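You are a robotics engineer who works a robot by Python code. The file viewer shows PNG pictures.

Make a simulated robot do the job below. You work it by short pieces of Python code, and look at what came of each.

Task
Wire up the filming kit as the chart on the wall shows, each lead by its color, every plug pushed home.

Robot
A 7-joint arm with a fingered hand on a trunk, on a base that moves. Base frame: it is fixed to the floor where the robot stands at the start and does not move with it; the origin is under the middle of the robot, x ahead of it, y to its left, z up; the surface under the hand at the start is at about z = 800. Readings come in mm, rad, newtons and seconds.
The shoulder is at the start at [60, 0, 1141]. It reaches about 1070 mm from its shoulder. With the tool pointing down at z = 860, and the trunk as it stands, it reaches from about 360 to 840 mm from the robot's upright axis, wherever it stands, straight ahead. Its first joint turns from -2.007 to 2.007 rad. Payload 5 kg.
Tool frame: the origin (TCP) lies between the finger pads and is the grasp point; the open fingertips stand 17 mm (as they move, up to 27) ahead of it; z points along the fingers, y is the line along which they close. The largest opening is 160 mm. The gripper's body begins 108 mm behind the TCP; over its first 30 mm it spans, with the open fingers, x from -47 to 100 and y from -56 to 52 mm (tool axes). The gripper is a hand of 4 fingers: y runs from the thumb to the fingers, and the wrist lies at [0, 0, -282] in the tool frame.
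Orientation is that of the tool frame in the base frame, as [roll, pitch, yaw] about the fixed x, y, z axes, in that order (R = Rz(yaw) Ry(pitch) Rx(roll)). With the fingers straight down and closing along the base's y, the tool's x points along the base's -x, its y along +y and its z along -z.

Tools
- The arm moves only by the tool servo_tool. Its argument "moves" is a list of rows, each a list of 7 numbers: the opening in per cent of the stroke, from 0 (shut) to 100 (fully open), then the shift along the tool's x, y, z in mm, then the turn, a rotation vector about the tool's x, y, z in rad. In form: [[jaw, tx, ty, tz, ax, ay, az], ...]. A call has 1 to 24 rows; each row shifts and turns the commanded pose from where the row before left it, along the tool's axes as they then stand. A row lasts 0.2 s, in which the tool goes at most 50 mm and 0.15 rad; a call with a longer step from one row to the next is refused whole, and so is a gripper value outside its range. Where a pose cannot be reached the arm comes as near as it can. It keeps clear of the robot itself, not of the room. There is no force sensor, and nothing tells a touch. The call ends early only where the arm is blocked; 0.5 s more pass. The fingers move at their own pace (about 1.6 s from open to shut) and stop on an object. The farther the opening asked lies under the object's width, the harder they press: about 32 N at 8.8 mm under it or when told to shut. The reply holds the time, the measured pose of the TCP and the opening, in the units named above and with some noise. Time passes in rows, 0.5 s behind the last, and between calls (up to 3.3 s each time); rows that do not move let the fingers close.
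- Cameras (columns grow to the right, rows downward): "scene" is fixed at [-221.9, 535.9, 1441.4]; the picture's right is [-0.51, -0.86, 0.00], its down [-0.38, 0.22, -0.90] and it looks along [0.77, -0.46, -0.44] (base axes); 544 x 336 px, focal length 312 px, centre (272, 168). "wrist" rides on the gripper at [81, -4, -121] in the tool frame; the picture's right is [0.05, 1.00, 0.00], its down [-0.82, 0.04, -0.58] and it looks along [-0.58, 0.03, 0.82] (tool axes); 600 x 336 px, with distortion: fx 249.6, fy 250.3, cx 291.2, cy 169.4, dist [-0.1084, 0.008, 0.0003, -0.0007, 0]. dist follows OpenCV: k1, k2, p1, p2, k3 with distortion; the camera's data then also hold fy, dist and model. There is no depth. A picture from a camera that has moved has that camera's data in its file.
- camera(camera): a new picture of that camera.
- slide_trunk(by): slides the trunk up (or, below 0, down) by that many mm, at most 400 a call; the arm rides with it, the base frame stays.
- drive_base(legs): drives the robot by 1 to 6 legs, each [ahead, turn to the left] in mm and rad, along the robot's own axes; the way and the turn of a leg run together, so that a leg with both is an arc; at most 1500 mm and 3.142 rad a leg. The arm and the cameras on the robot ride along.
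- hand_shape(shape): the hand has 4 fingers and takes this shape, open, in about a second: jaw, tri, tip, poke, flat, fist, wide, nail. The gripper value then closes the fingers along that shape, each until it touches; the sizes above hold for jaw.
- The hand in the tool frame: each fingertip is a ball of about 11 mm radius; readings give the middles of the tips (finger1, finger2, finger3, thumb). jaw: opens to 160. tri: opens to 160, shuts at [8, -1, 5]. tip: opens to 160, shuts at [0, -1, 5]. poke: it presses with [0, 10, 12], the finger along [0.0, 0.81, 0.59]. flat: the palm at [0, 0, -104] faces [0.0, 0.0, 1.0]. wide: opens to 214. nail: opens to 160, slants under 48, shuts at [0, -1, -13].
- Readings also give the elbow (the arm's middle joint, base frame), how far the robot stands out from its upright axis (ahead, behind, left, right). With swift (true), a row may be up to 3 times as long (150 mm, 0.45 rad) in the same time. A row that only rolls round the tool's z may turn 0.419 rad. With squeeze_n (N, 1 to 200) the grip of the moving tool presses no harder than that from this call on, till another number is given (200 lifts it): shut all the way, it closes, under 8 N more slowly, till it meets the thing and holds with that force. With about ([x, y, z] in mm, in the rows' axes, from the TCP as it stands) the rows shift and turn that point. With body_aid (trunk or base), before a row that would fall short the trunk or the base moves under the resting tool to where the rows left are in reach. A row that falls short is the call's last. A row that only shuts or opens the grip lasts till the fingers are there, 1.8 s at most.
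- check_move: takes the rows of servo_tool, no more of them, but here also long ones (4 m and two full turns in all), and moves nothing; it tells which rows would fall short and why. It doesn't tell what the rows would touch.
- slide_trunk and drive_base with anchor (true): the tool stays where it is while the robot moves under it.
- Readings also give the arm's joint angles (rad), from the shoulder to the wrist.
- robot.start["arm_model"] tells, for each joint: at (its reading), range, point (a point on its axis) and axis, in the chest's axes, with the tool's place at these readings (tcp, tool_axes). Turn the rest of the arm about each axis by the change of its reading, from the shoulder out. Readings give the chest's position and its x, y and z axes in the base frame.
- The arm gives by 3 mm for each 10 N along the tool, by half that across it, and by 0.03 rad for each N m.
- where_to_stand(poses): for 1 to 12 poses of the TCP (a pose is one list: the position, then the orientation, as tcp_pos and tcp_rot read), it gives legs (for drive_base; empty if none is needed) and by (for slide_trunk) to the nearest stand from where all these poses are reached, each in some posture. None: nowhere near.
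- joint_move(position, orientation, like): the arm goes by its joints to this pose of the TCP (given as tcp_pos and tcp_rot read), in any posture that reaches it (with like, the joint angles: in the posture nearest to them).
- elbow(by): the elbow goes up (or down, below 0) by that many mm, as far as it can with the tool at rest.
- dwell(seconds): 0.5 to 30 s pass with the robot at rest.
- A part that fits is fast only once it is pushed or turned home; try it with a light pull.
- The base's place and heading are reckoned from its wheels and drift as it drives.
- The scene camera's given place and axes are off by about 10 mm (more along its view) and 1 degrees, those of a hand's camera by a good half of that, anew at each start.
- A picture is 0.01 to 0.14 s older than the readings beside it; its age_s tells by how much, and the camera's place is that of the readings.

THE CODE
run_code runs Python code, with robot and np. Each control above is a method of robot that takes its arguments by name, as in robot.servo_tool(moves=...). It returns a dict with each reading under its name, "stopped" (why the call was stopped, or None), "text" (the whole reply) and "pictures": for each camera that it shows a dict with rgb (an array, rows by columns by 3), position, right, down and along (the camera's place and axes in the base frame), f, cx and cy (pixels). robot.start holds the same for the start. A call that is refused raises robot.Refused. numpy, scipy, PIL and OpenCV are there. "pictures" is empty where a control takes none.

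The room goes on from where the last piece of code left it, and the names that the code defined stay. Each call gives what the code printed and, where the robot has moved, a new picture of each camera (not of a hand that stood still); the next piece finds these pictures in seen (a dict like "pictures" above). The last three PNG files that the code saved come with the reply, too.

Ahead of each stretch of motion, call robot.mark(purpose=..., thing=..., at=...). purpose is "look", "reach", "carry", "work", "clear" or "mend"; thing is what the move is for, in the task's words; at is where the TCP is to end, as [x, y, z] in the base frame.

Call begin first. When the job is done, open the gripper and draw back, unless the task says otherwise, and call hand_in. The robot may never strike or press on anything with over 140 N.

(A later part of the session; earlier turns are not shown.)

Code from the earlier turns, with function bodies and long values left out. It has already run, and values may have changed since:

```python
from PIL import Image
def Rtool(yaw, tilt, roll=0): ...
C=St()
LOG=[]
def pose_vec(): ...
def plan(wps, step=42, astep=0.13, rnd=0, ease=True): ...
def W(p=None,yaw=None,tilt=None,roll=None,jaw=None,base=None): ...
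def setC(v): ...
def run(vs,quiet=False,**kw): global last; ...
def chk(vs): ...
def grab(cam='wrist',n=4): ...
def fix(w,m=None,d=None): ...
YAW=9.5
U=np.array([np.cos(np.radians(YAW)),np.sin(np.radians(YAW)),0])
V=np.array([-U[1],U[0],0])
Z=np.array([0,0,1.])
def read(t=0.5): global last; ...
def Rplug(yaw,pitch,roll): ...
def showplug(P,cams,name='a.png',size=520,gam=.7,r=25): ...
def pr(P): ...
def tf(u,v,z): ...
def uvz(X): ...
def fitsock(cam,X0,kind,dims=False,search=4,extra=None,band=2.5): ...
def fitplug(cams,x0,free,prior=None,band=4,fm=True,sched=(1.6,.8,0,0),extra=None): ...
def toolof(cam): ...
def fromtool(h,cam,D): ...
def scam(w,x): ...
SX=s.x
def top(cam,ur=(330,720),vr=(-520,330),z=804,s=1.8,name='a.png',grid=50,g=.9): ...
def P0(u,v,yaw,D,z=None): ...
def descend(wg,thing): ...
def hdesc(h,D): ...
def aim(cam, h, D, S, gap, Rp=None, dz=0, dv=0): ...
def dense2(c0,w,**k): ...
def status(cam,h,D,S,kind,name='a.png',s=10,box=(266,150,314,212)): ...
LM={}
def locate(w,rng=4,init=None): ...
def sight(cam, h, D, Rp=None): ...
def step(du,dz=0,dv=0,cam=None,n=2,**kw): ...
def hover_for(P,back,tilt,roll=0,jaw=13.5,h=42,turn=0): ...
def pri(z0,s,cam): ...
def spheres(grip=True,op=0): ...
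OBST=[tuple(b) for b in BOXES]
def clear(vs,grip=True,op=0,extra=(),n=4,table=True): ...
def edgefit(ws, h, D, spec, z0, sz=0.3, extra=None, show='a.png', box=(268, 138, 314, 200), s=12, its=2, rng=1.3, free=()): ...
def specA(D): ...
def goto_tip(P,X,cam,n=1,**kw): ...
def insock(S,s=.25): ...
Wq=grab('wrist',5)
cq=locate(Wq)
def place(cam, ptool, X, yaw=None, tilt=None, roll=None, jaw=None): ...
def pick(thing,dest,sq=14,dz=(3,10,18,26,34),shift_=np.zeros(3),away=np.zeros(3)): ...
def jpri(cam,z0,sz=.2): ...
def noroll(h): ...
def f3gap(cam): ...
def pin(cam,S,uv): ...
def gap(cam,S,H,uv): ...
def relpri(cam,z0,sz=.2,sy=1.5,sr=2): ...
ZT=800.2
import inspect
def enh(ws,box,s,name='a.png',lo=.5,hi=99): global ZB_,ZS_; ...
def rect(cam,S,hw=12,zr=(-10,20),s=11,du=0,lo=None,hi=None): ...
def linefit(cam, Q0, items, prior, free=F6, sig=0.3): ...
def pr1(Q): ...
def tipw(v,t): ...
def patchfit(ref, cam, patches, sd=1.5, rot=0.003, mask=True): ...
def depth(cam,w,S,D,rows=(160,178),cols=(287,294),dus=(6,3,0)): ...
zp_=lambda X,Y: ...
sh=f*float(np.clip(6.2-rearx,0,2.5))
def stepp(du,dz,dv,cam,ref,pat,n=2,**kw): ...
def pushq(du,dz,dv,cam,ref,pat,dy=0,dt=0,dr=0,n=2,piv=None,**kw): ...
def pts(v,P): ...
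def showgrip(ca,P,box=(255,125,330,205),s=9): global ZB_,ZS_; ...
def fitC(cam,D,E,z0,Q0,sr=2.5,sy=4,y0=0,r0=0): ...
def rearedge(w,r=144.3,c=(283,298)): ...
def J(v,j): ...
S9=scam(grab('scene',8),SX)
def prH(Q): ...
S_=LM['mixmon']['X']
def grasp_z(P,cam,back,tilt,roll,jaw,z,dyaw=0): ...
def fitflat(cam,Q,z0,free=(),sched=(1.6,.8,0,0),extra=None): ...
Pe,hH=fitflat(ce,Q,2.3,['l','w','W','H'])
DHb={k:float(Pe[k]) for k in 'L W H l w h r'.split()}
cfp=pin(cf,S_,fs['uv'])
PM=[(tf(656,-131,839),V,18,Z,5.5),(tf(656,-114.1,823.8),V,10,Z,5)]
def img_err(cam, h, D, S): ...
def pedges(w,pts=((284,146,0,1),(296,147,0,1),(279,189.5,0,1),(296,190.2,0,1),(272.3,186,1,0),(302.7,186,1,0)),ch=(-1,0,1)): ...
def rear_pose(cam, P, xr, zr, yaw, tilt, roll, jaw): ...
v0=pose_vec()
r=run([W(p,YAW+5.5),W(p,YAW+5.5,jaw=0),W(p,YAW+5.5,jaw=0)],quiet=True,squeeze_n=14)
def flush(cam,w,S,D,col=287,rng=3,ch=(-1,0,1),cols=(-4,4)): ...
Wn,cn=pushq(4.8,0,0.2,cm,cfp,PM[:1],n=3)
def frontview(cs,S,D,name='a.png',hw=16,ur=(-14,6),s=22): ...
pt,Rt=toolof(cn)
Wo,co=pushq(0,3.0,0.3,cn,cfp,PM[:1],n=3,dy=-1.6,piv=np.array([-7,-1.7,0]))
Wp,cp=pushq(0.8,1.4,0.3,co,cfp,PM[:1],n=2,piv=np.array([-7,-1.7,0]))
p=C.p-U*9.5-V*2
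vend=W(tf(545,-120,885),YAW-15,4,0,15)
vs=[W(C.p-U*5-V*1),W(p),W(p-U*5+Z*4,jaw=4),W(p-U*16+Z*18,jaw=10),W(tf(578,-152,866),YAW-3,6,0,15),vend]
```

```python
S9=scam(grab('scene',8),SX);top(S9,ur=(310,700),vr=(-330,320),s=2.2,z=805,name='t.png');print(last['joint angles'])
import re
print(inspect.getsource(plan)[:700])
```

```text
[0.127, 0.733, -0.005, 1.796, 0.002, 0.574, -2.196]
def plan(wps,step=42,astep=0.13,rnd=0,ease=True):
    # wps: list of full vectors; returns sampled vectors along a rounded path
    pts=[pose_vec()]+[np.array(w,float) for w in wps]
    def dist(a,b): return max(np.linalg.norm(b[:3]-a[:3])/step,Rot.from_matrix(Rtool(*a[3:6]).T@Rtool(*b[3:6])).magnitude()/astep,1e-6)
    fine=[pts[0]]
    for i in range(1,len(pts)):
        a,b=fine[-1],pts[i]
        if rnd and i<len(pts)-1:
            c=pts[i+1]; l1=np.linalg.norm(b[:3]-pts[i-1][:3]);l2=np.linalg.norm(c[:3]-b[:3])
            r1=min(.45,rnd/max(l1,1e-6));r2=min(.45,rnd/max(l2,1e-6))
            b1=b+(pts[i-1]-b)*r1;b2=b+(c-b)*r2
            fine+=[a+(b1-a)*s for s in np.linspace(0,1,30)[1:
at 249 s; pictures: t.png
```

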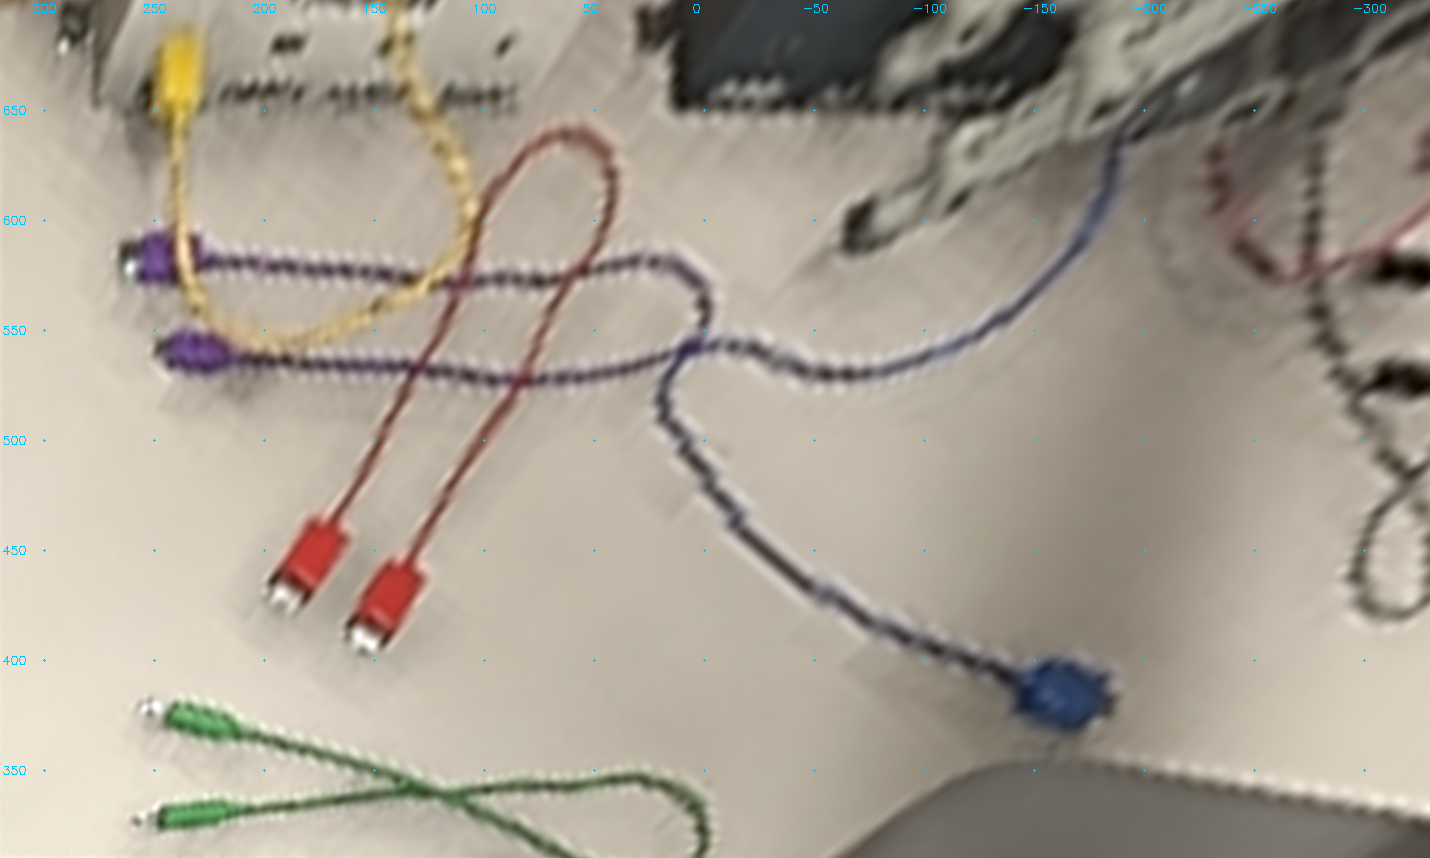

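```python
p=C.p-U*9.5-V*2
Pr=P0(416,150,150-360,DHb,z=ZT+5.55);Pr['pos'],Pr['R']=pr(Pr)
vh=hover_for(Pr,3,3,-3,16,h=45)
pre=[W(C.p-U*5-V*1),W(p),W(p-U*5+Z*4,jaw=4),W(p-U*16+Z*18,jaw=10)]
def plan_from(v0,wps,**k):
    sv_=pose_vec();setC(v0)
    try: return plan(wps,**k)
    finally: setC(sv_)
rest=plan_from(pre[-1],[W(tf(545,-125,885),-15,4,0,16),W(tf(470,-10,895),-100,3,-1,16),W(tf(440,110,880),vh[3]+25,3,-3,16),vh],step=42,astep=.145,rnd=30)
vs=pre+rest;print(len(vs),np.round(uvz(vh[:3])),vh[3:]);clear(vs[3:],grip=False,op=10);r=chk(vs)
if 'every row' in r['text']:
    robot.mark(purpose='clear',thing='blue lead',at=list(pre[-1][:3].round()))
    r=run(vs[:7],quiet=True,squeeze_n=200);Wq=grab('wrist',6)
    robot.mark(purpose='reach',thing='red lead, HDMI plug',at=list((vh[:3]-Z*40).round()))
    r=run(vs[7:]);print(r['joint angles']);Wm=grab('wrist',8);cm=locate(Wm);print(cm['n'],uvz(toolof(cm)[0]-C.p))
    Pr=fitplug([cm],Pr,['x','y','yaw'],sched=(3,1.6,.8,0));print(uvz(Pr['pos']),Pr['yaw']-YAW,Pr['rms']);showplug(Pr,[cm],'a.png',size=600,r=40)
    cq=locate(Wq);frontview([cq],S_,DHb,'b.png',ur=(-34,8),s=12)
```

```text
31 [437. 136. 847.] [-200.5    3.    -3.    16. ]
clearance: [(21.7, 'th', 'box12', 'row', 0.0), (23.2, 'th', 'box14', 'row', 0.0), (23.3, 'f2', 'box14', 'row', 0.0), (24.5, 'thk1', 'box12', 'row', 0.0)]
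every row is in reach
fingertips at the last pose, as now bent (base frame): [[401.0, 101.0, 838.0], [407.0, 200.0, 861.0], [347.0, 128.0, 840.0], [413.0, 216.0, 864.0]]
t 256.2 tcp [408.8, 206.6, 847.9] err [0.03 0.38 0.7 ] roterr(mrad) [-1.  2. -3.] w 24.2 stop None
[-1.323, 0.714, -0.958, 2.258, 0.843, 0.867, 1.276]
0 [0.99 0.03 0.77]
[413.79 152.18 805.75] -209.23069086663344 0.5948267075630597
at 256 s; pictures: scene, wrist, a.png, b.png
```

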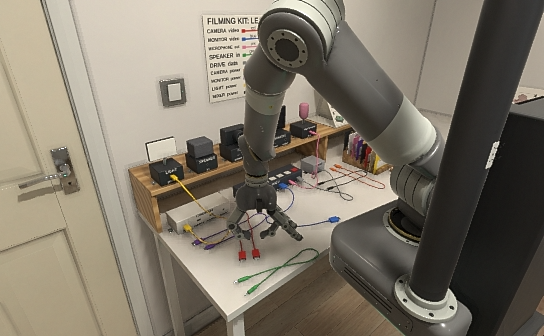

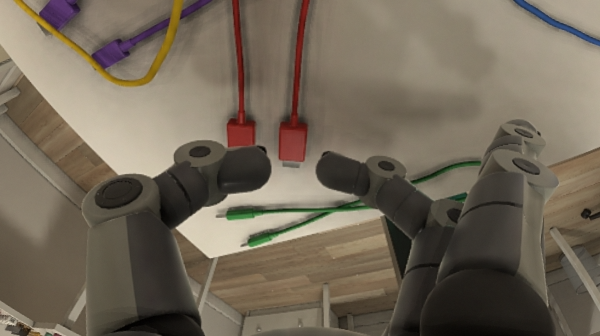

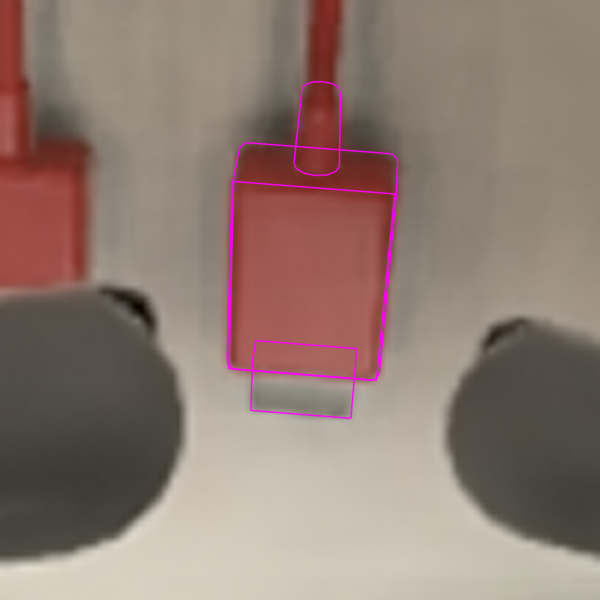

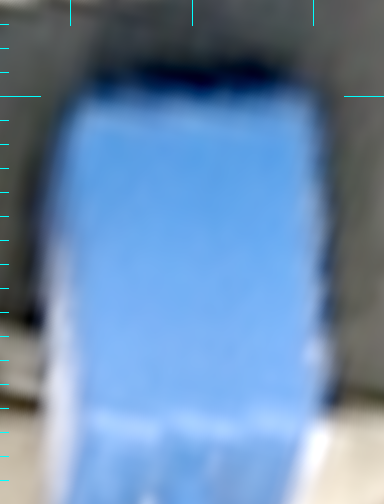

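```python
import inspect
showplug(Pr,[cm],name='a.png')
Image.fromarray(np.clip(cm['rgb'],0,255).astype(np.uint8)).resize((1200,672)).save('b.png')
print(uvz(C.p),pose_vec(),{k:v for k,v in Pr.items() if np.isscalar(v)})
```

```text
[437.2  135.92 847.2 ] [ 408.77  206.22  847.2  -200.5     3.     -3.     16.  ] {'L': 28.5, 'W': 20.2, 'H': 11.1, 'l': 8.5, 'w': 13.743473570931563, 'h': 4.5, 'r': 1.2, 'x': np.float64(382.99567914775315), 'y': np.float64(218.38454373917764), 'z': 805.75, 'yaw': np.float64(-199.73069086663344), 'pitch': 0, 'roll': 0, 'rms': np.float64(0.5948267075630597)}
at 256 s; pictures: a.png, b.png
```

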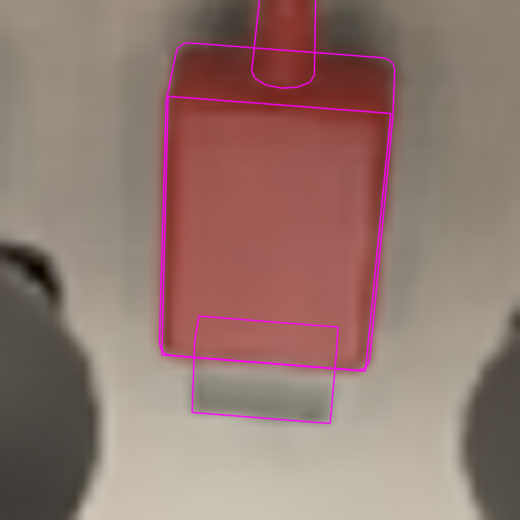

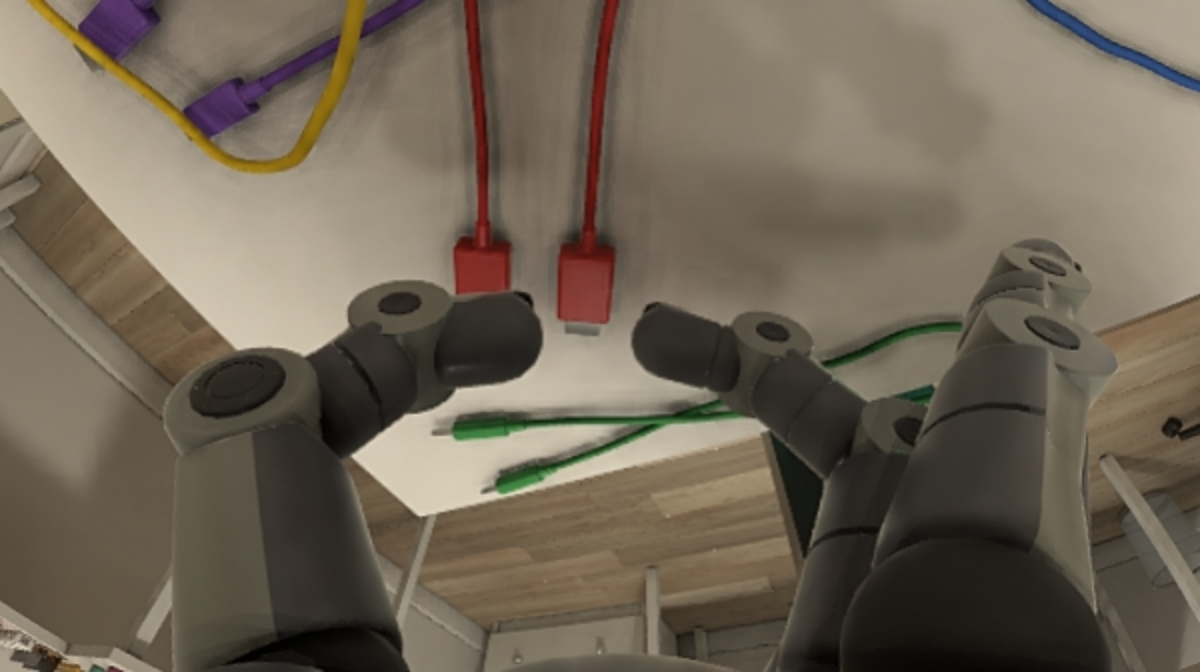

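```python
print(OBST)
wg=grasp_z(Pr,cm,2.8,3,-3,15,807.5);print(wg,uvz(wg[:3]))
print(last['fingertips'],last['gripper_width'])
top(scam(grab('scene',8),SX),name='t.png');
```

```text
[(655.7, 735, -287, 9.5, 800.5, 848.5), (655.7, 735, 80, 276, 800.5, 848.5), (655.7, 735, -428, -355, 800.5, 848.5), (696, 850, -900, 322, 944.6, 959.6), (706.7, 786, -82.3, 25.6, 959.6, 1007.6), (706.7, 786, -259, -143.3, 959.6, 1007.6), (706.7, 786, -417, -329, 959.6, 1007.6), (706.7, 786, 84, 160, 959.6, 1007.6), (706.7, 786, 208, 284, 959.6, 1007.6), (300, 850, -1200, 322, 780, 801), (470, 700, -760, -558, 800, 940), (618, 656, -266, -249, 820, 827.5), (618, 656, -214.5, -205, 819, 828.5), (618, 656, -399, -386, 820, 827.5), (618, 656, -172, -152, 818, 829.5)]
[ 405.64  207.94  806.88 -199.73    3.     -3.     15.  ] [434.39 138.13 806.88]
[[29.0, 121.8, -13.3], [-0.2, 22.7, -11.9], [-29.9, 121.9, -13.0], [0.5, -25.1, -15.0]] 24.2
at 256 s; pictures: t.png
```

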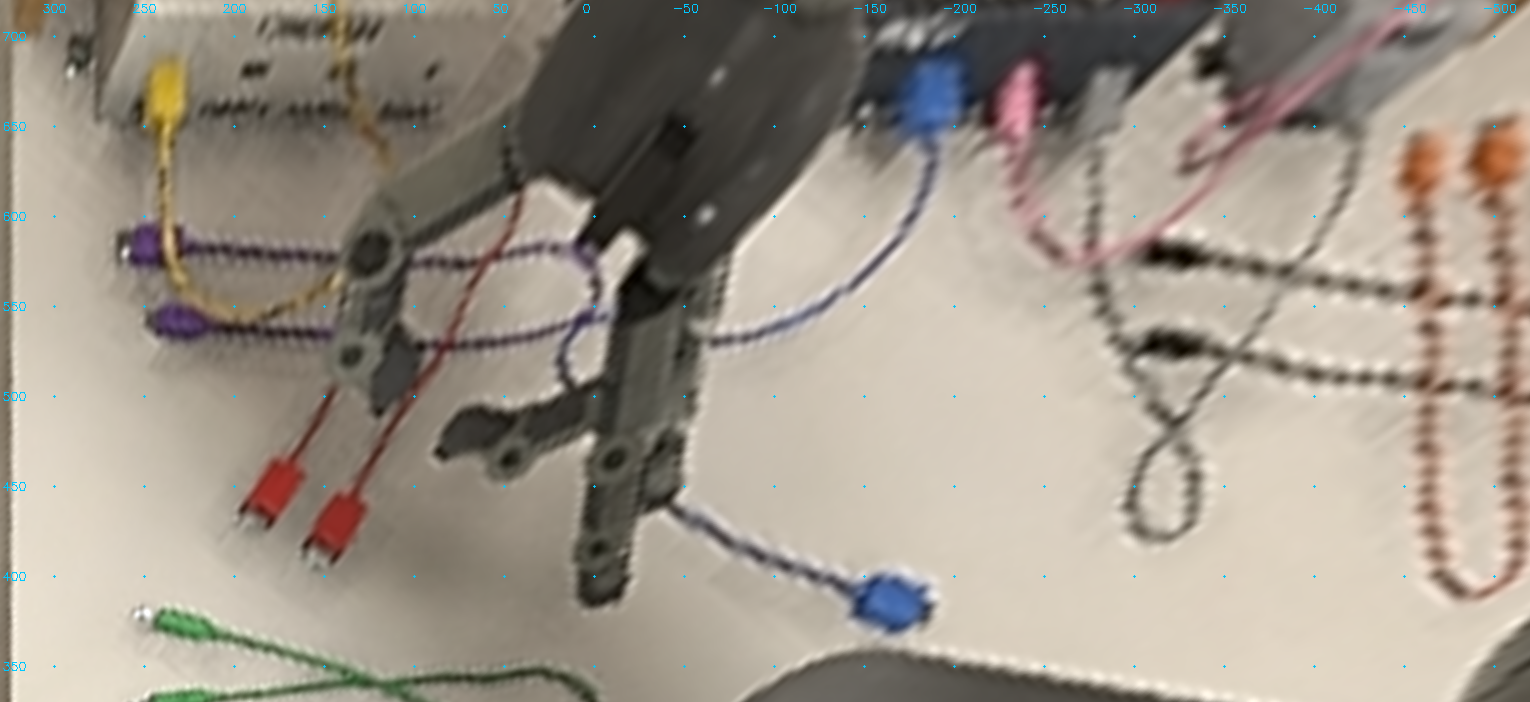

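```python
for v,r in LOG[-32:]:
    print(r['clock'],np.round(uvz(v[:3]),1),np.round(v[3:],1),'rep',np.round(uvz(np.array(r['tcp_pos'])-v[:3]),1),r['gripper_width'],r['fingertips'])
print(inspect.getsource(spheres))
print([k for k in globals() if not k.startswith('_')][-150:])
```

```text
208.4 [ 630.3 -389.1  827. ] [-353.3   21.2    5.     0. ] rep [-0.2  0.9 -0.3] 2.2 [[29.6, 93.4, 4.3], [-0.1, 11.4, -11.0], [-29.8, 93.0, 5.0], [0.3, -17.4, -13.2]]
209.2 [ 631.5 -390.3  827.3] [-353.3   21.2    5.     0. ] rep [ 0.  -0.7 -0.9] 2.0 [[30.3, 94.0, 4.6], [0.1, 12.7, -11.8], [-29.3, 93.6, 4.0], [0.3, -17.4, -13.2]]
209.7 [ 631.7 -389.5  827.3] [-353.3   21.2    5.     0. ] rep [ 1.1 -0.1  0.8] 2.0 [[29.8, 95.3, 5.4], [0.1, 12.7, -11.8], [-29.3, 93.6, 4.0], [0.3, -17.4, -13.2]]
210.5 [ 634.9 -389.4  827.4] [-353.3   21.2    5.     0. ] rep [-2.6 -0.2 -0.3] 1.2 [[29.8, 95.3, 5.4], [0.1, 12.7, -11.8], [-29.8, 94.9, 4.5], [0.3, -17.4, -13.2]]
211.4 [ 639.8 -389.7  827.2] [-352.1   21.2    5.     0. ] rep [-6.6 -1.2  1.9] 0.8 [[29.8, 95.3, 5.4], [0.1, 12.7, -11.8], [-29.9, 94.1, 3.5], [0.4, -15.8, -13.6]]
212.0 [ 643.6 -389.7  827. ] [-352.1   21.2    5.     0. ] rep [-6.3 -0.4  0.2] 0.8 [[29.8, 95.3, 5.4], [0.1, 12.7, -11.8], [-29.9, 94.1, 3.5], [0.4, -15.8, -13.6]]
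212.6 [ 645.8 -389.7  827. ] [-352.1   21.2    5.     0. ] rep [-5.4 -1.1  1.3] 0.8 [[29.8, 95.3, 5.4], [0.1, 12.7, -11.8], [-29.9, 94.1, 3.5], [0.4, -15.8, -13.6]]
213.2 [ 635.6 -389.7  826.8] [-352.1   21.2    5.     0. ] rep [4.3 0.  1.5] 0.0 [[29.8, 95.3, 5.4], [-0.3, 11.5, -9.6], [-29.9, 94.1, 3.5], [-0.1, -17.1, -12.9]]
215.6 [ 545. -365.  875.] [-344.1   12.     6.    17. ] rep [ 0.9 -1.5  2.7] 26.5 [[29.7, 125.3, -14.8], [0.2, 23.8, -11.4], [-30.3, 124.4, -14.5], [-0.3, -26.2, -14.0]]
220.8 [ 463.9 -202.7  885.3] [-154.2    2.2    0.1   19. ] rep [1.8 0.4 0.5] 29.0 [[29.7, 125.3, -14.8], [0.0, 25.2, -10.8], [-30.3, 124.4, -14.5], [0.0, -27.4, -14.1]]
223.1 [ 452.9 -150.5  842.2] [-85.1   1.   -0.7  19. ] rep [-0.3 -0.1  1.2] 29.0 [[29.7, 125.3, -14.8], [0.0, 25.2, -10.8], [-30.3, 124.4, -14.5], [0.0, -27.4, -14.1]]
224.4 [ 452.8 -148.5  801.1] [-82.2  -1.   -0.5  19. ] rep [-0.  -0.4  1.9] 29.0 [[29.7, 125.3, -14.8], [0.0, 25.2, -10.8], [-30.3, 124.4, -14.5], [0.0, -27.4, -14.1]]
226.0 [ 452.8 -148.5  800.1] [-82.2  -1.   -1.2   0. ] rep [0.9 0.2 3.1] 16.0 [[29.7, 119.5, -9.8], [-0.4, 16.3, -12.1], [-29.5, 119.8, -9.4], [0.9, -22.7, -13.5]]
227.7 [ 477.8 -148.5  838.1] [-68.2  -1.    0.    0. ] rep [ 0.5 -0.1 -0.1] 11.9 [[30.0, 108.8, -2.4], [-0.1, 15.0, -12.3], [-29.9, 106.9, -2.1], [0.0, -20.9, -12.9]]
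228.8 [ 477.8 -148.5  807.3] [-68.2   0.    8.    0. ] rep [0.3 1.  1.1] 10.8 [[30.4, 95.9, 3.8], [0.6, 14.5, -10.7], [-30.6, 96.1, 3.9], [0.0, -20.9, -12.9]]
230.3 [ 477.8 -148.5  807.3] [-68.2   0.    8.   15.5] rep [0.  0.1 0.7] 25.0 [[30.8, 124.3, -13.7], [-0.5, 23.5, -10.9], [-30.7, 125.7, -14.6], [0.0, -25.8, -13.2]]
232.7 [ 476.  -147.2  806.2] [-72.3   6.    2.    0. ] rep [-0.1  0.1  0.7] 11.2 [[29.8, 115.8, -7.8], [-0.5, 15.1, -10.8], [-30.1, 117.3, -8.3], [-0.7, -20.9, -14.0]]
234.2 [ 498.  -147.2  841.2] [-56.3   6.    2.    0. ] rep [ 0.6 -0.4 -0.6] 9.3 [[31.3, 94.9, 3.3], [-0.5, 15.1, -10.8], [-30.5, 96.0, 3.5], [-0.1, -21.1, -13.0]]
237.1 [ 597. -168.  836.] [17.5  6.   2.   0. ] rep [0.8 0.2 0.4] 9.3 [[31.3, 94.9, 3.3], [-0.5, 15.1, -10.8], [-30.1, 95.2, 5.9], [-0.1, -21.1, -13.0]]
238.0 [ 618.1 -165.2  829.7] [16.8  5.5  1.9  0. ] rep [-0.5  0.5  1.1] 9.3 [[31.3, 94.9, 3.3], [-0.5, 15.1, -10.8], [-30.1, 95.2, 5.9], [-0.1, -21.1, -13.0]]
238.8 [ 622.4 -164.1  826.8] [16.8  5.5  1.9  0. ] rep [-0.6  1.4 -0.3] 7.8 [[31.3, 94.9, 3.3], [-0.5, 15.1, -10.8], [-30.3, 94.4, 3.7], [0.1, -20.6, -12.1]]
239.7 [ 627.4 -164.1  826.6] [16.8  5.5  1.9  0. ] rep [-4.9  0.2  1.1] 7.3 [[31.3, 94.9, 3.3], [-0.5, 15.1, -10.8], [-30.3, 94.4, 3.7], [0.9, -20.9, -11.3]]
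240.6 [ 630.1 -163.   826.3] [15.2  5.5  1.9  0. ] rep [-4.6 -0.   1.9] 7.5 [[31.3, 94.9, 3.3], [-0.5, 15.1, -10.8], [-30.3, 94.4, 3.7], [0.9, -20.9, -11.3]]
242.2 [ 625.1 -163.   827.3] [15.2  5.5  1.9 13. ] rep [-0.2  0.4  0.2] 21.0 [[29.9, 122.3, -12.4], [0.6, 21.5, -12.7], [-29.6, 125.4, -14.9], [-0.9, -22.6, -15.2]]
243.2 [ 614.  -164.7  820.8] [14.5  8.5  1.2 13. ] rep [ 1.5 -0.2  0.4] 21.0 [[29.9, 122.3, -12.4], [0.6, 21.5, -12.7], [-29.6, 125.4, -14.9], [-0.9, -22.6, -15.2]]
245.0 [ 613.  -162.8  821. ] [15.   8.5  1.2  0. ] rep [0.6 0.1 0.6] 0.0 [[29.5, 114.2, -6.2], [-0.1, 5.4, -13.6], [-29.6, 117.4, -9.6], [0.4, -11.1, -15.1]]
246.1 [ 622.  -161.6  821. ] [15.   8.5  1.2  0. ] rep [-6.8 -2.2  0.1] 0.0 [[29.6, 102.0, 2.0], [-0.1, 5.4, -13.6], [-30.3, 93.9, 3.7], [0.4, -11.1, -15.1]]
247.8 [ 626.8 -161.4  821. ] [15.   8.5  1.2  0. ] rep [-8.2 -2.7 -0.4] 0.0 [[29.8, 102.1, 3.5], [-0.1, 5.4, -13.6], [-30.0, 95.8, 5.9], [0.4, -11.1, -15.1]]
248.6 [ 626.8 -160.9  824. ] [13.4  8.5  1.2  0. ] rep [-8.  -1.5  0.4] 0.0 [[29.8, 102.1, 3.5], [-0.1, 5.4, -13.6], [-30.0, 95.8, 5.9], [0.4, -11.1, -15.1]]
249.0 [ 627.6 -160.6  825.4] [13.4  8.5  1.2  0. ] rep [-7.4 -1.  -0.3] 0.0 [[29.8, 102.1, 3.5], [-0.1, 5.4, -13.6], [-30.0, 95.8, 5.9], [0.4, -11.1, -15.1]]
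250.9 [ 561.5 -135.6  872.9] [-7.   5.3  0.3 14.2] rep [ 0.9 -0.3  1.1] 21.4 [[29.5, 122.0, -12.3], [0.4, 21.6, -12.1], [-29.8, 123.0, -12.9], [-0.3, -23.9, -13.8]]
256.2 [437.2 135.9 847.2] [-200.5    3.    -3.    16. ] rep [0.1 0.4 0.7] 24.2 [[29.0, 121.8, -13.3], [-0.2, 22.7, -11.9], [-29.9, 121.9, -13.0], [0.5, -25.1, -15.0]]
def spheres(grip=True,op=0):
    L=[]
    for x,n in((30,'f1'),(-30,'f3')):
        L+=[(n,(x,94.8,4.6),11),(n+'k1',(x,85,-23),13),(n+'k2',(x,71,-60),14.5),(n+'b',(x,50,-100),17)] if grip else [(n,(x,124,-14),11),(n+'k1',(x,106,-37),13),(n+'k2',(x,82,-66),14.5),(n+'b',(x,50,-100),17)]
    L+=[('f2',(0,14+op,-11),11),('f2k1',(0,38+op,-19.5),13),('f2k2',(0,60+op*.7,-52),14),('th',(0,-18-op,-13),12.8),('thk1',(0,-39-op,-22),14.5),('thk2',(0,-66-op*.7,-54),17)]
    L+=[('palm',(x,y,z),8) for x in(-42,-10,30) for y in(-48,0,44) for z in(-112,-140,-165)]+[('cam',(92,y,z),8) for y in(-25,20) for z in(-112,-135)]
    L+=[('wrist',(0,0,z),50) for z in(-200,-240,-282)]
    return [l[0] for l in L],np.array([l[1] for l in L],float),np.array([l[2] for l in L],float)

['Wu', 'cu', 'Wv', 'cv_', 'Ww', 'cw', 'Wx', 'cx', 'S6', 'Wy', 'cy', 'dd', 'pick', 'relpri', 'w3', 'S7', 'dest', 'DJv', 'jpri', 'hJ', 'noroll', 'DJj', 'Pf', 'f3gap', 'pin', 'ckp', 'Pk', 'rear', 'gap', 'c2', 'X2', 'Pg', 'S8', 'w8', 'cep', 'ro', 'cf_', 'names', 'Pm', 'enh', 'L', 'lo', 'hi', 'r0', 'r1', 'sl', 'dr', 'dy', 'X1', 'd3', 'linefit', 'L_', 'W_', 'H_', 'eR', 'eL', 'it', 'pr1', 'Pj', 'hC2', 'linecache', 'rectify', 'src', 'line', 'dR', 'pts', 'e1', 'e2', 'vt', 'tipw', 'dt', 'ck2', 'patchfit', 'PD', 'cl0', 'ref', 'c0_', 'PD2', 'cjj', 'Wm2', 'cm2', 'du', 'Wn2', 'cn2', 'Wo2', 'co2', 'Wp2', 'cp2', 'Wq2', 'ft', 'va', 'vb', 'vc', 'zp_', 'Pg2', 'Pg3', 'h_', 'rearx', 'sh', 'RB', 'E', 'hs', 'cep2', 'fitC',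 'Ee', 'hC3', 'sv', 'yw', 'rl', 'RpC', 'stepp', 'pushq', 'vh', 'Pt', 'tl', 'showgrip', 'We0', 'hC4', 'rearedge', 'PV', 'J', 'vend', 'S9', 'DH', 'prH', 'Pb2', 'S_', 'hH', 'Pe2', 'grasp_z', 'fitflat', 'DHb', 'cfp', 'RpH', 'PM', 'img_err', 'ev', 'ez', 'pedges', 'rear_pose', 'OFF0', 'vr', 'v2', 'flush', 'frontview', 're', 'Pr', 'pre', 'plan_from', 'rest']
at 256 s; pictures: none, as the robot has not moved
```

```python
wg=grasp_z(Pr,cm,2.8,3.5,-2,15,807.4);print(wg,uvz(wg[:3]))
Wa=descend(wg,'red lead HDMI plug')
ca=dense2(cm,Wa);print(ca['q'],ca['dev'],ca['drot'])
Pa=fitplug([ca],Pr,['x','y','yaw']);print(uvz(Pa['pos']-Pr['pos']),Pa['yaw']-Pr['yaw'],Pa['rms'])
showgrip(ca,Pa)
```

```text
[ 405.63  207.93  806.78 -199.73    3.5    -2.     15.  ] [434.39 138.13 806.78]
t 257.2 tcp [405.5, 208.1, 808.0] err [-0.13  0.17  1.22] roterr(mrad) [-2. -2. -3.] w 24.2 stop None
[[29.0, 121.8, -13.3], [-0.2, 22.7, -11.9], [-29.9, 121.9, -13.0], [0.5, -25.1, -15.0]]
0.8982042670249939 [-0.83 -0.89 -0.46] [ 5.   -6.12  4.2 ]
[ 0.74 -0.57  0.  ] 0.11805055819053223 0.6137175595368786
front [-24.33  -2.7    2.89] tip [-32.82  -2.69   3.4 ] rel yaw 0.0 pitch -3.4 roll 2.3
rear [ 4.12 -2.7   1.19]
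at 257 s; pictures: scene, wrist, a.png
```

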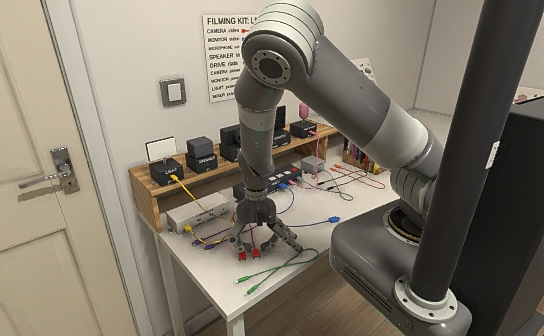

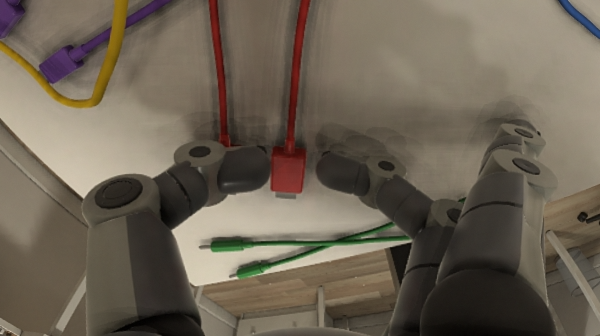

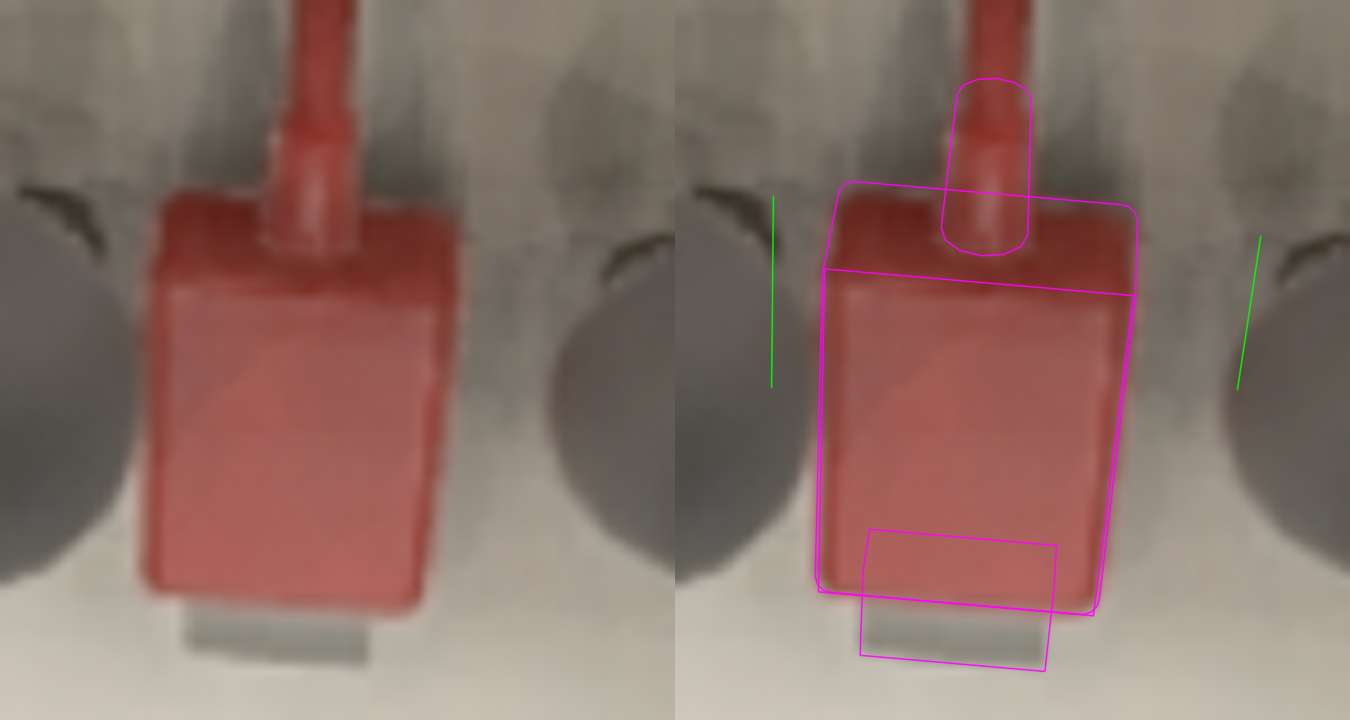

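```python
hdesc(hH,DHb);print('rear',hH[0]-hH[1][:,0]*28.5)
S10=LM['mixcam']['X'];print(uvz(S10),uvz(S9))
Rt=Rtool(*pose_vec()[3:6]);sh=Rt@np.array([.9,-.9,0])-Z*.6
v0=W(C.p+sh,jaw=0)
lift=[W(v0[:3]+Z*z,base=v0,roll=r) for z,r in((4,-1),(12,0),(24,1),(38,1))]
pre=W(tf(597,-120,836),YAW+8,3.5,-2,0)
path=plan_from(lift[-1],[W(tf(455,90,862),-165,3.5,1,0),W(tf(500,-30,868),-80,3.5,1,0),W(tf(560,-112,852),0,3.5,0,0),pre],rnd=40,astep=.14)
print(len(path));chk([v0]+lift+path);clear(path)
for v in path[::3]: print(np.round(uvz(v[:3])),v[3:].round(), 'f3',pts(v,(-30,95,5)),'f1',pts(v,(30,95,5)))
```

```text
front [-24.32  -2.18   4.81] tip [-32.78  -2.22   5.63] rel yaw -0.3 pitch -5.5 roll -2.0
rear [ 4.04 -2.02  2.06]
Traceback (most recent call last):
  File "code253", line 2, in <module>
    S10=LM['mixcam']['X'];print(uvz(S10),uvz(S9))
                                         ~~~^^^^
  File "code24", line 3, in uvz
    def uvz(X): X=np.array(X); return np.array([X@U,X@V,X[2]])
                                                ~^~
ValueError: matmul: Input operand 0 does not have enough dimensions (has 0, gufunc core with signature (n?,k),(k,m?)->(n?,m?) requires 1)
at 257 s; pictures: none, as the robot has not moved
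```

```python
Sr=LM['mixcam']['X'];print(uvz(Sr),uvz(LM['mixmon']['X']),uvz(S_))
Rt=Rtool(*pose_vec()[3:6]);sh=Rt@np.array([.6,-.9,0])-Z*.6
v0=W(C.p+sh,jaw=0)
lift=[W(v0[:3]+Z*z,base=v0,roll=r) for z,r in((4,-1),(12,0),(24,1),(38,1))]
pre=W(tf(597,-120,836),YAW+8,3.5,-2,0)
path=plan_from(lift[-1],[W(tf(455,90,862),-165,3.5,1,0),W(tf(500,-30,868),-80,3.5,1,0),W(tf(560,-112,852),0,3.5,0,0),pre],rnd=40,astep=.14)
print(len(path));chk([v0]+lift+path);clear(path)
for v in path[::3]: print(np.round(uvz(v[:3])),v[3:].round(), 'f3',pts(v,(-30,95,5)),'f1',pts(v,(30,95,5)))
```

```text
[ 656.   -114.11  823.8 ] [ 655.96 -161.91  823.8 ] [ 655.96 -161.91  823.8 ]
29
every row is in reach
fingertips at the last pose, as now bent (base frame): [[542.0, 88.0, 844.0], [601.0, 3.0, 848.0], [599.0, 106.0, 847.0], [615.0, -43.0, 852.0]]
clearance: [(14.3, 'f1', 'box9', 'row', 28.0), (17.9, 'f3', 'box9', 'row', 28.0), (18.6, 'th', 'box14', 'row', 28.0), (19.8, 'thk1', 'box14', 'row', 28.0)]
[438. 133. 846.] [-196.    4.    1.    0.] f3 [369.5  60.3 844.7] f1 [423.6  34.6 841. ]
[451. 101. 857.] [-173.    4.    1.    0.] f3 [417.    6.7 855.9] f1 [476.9   4.5 852.3]
[463.  68. 863.] [-149.    4.    1.    0.] f3 [469.5 -31.7 861.3] f1 [525.3 -10.1 857.6]
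[476.  35. 865.] [-126.    4.    1.    0.] f3 [520.7 -54.1 863.3] f1 [563.5 -12.1 859.6]
[488.   2. 866.] [-103.    4.    1.    0.] f3 [564.6 -61.8 864.8] f1 [587.3  -6.4 861.2]
[502. -28. 866.] [-79.   4.   1.   0.] f3 [597.6 -56.4 864.3] f1 [596.5   3.5 860.7]
[518. -54. 863.] [-56.   4.   1.   0.] f3 [617.  -42.7 861.1] f1 [592.4  11.9 857.4]
[535. -78. 859.] [-33.   4.   0.   0.] f3 [621.7 -28.5 856.1] f1 [577.5  11.9 852.4]
[ 555. -101.  853.] [-10.   4.  -0.   0.] f3 [614.3 -21.5 849.8] f1 [557.7  -2.  846.1]
[ 589. -118.  840.] [14.  4. -2.  0.] f3 [612.2 -21.4 833.8] f1 [552.4 -25.8 830.1]
at 257 s; pictures: scene, wrist
```

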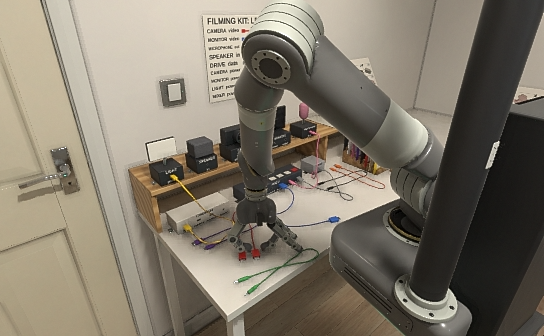

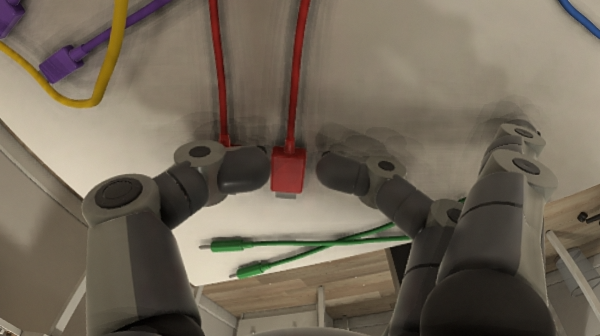

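```python
r=run([W(C.p+sh),v0,v0],quiet=True,squeeze_n=18);print(r['gripper_width'],r['fingertips'])
robot.mark(purpose='carry',thing='red lead HDMI plug to MIXER camera',at=list(np.round(Sr-U*30)))
r=run(lift+path[:3]);print(r['fingertips'])
Wb=grab('wrist',6);cb=fix(Wb)
Pb,hR=fitflat(cb,fromtool(hH,cb,DHb),4.3);showgrip(cb,Pb)
```

```text
10.3 [[29.5, 113.2, -4.5], [0.3, 16.7, -10.5], [-30.3, 110.0, -3.1], [-0.1, -19.6, -12.9]]
t 260.8 tcp [421.6, 185.3, 854.5] err [-0.21  1.71  0.37] roterr(mrad) [-0.  1.  1.] w 10.0 stop None
[[30.1, 103.1, 1.0], [0.3, 16.7, -10.5], [-29.9, 95.3, 3.6], [-0.1, -19.6, -12.9]]
front [-27.21  -1.3    6.03] tip [-35.7   -1.23   6.48] rel yaw 0.5 pitch -3.1 roll 3.4
{'L': 28.5, 'W': 20.2, 'H': 11.1, 'l': 8.5, 'w': 13.74, 'h': 4.5} {'x': 0.11, 'y': 0.03, 'z': 0.12, 'yaw': 0.09, 'pitch': 0.19, 'roll': 0.28} rms 0.60
front [-27.21  -1.3    6.03] tip [-35.7   -1.23   6.48] rel yaw 0.5 pitch -3.1 roll 3.4
rear [ 1.25 -1.53  4.5 ]
at 261 s; pictures: scene, wrist, a.png
```

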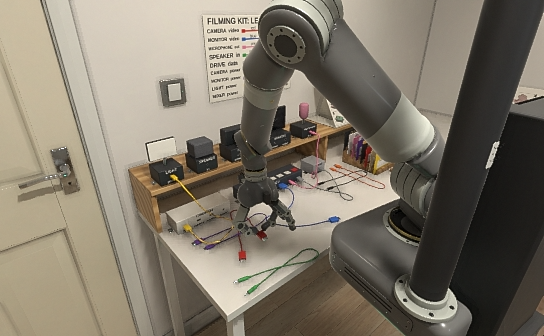

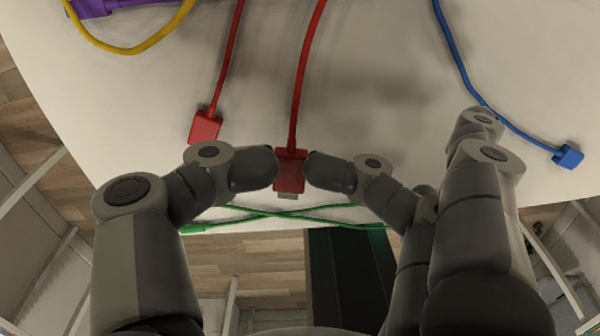

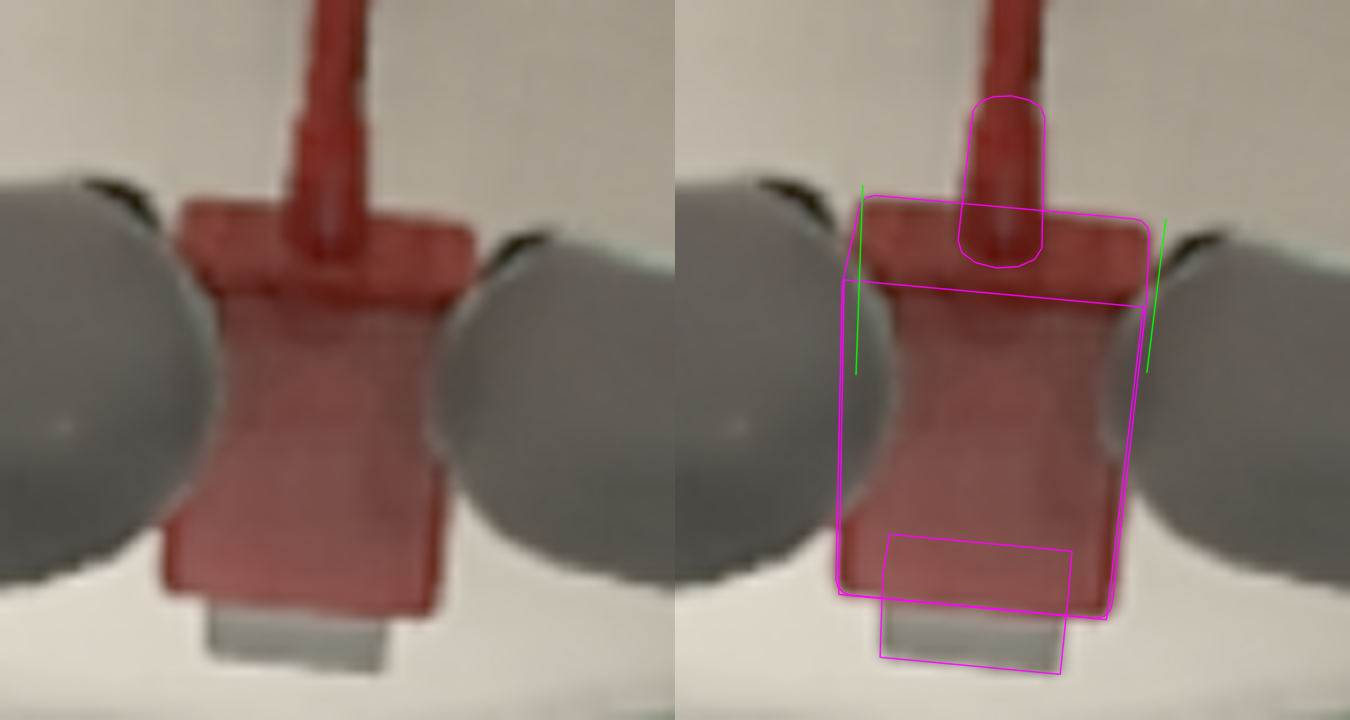

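```python
RpR=Rplug(YAW+6.5,0,0)
sv_=pose_vec();C.yaw=16
a=aim(cb,hR,DHb,Sr,0,RpR);setC(sv_)
sd=sight(cb,hR,DHb,RpR);print(a,uvz(a[:3]),uvz(sd))
pre=W(a[:3]-U*20+Z*9+V*(-20*(sd@V)/(sd@U)),base=a,roll=-2)
path=plan([W(tf(500,-30,868),-80,3.5,1,0),W(tf(560,-112,852),0,3.5,0,0),pre],rnd=40,astep=.14)
print(len(path),uvz(pre[:3]));clear(path);clear([a])
r=run(path);print(r['fingertips'])
Wc=grab('wrist',6);cc=locate(Wc);print(cc['n'],cc['sd'],uvz(cc['d'][3:]))
Pc_,hR=fitflat(cc,fromtool(hR,cc,DHb),4.3)
img_err(cc,hR,DHb,Sr);status(cc,hR,DHb,Sr,'H',box=(250,140,330,240),s=7);
```

```text
[631.86 -10.68 827.71  15.61   3.07  -3.5    0.  ] [ 621.43 -114.82  827.71] [ 0.7   0.05 -0.72]
26 [ 601.43 -116.31  836.71]
clearance: [(15.2, 'f1', 'box9', 'row', 25.0), (18.4, 'f3', 'box9', 'row', 25.0), (18.8, 'th', 'box14', 'row', 25.0), (18.9, 'thk1', 'box14', 'row', 25.0)]
clearance: [(1.9, 'f3k1', 'box0', 'row', 0.0), (3.3, 'f3', 'box0', 'row', 0.0), (3.7, 'f1', 'box9', 'row', 0.0), (6.9, 'f3', 'box9', 'row', 0.0)]
t 267.0 tcp [611.3, -14.6, 835.9] err [-1.08  0.85 -0.81] roterr(mrad) [-2. -1. -1.] w 10.0 stop None
[[30.1, 103.1, 1.0], [0.3, 16.7, -10.5], [-29.9, 95.3, 3.6], [-0.1, -19.6, -12.9]]
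4 [0.43 0.2  0.34] [-0.21 -0.96  0.14]
front [-27.39  -1.28   6.92] tip [-35.85  -1.21   7.71] rel yaw 0.5 pitch -5.3 roll 3.3
{'L': 28.5, 'W': 20.2, 'H': 11.1, 'l': 8.5, 'w': 13.74, 'h': 4.5} {'x': 0.13, 'y': 0.1, 'z': 0.19, 'yaw': 0.19, 'pitch': 0.33, 'roll': 0.48} rms 0.84
gap 20.2  sight error v 3.02 z -13.46 slope [ 0.1  -1.04]
tip - socket (u,v,z) [-20.18   1.04   7.54] yaw 6.6 pitch -2.2 roll 1.1
at 267 s; pictures: scene, wrist, a.png
```

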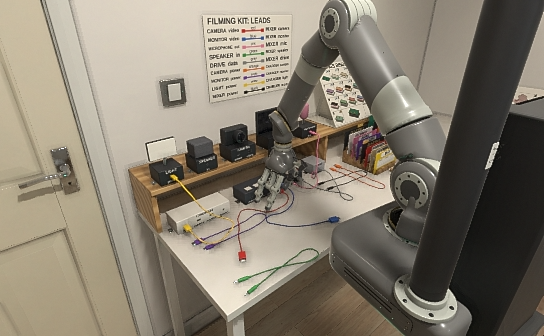

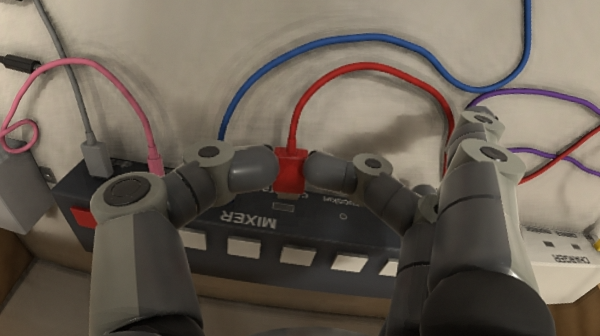

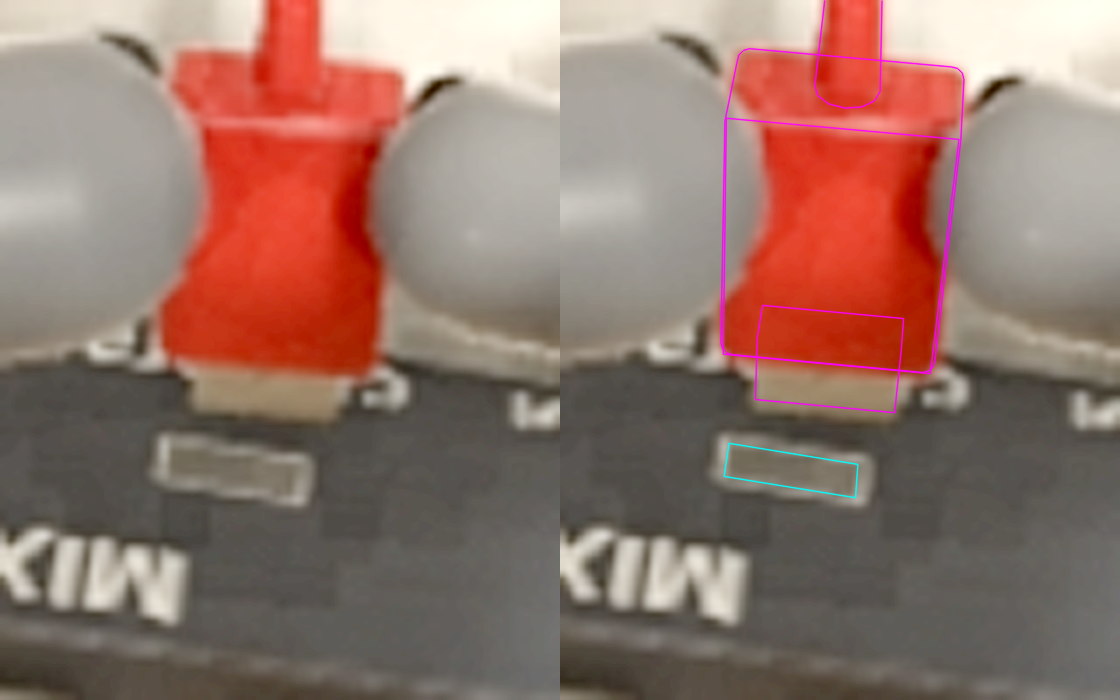

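```python
enh([Wb,Wc],(262,138,318,220),11,name='a.png')
fs=fitsock(cc,Sr,'H');print(fs['x'],fs['r2'],fs['uv'])
cc2=patchfit(cfp,cc,PM[:1],mask=False,rot=.002,sd=1.);print(cc2['ncc'],cc2['dev'],cc2['drot'])
fs2=fitsock(cc2,Sr,'H');print(fs2['x'],fs2['r2'])
```

```text
[ 0.12 -0.12] 0.8741047254109842 [282.79 206.61]
[0.97] [ 0.06 -0.36 -0.01] [ 0.    0.11 -0.13]
[-0.25 -0.07] 0.8741911637844243
at 267 s; pictures: a.png
```

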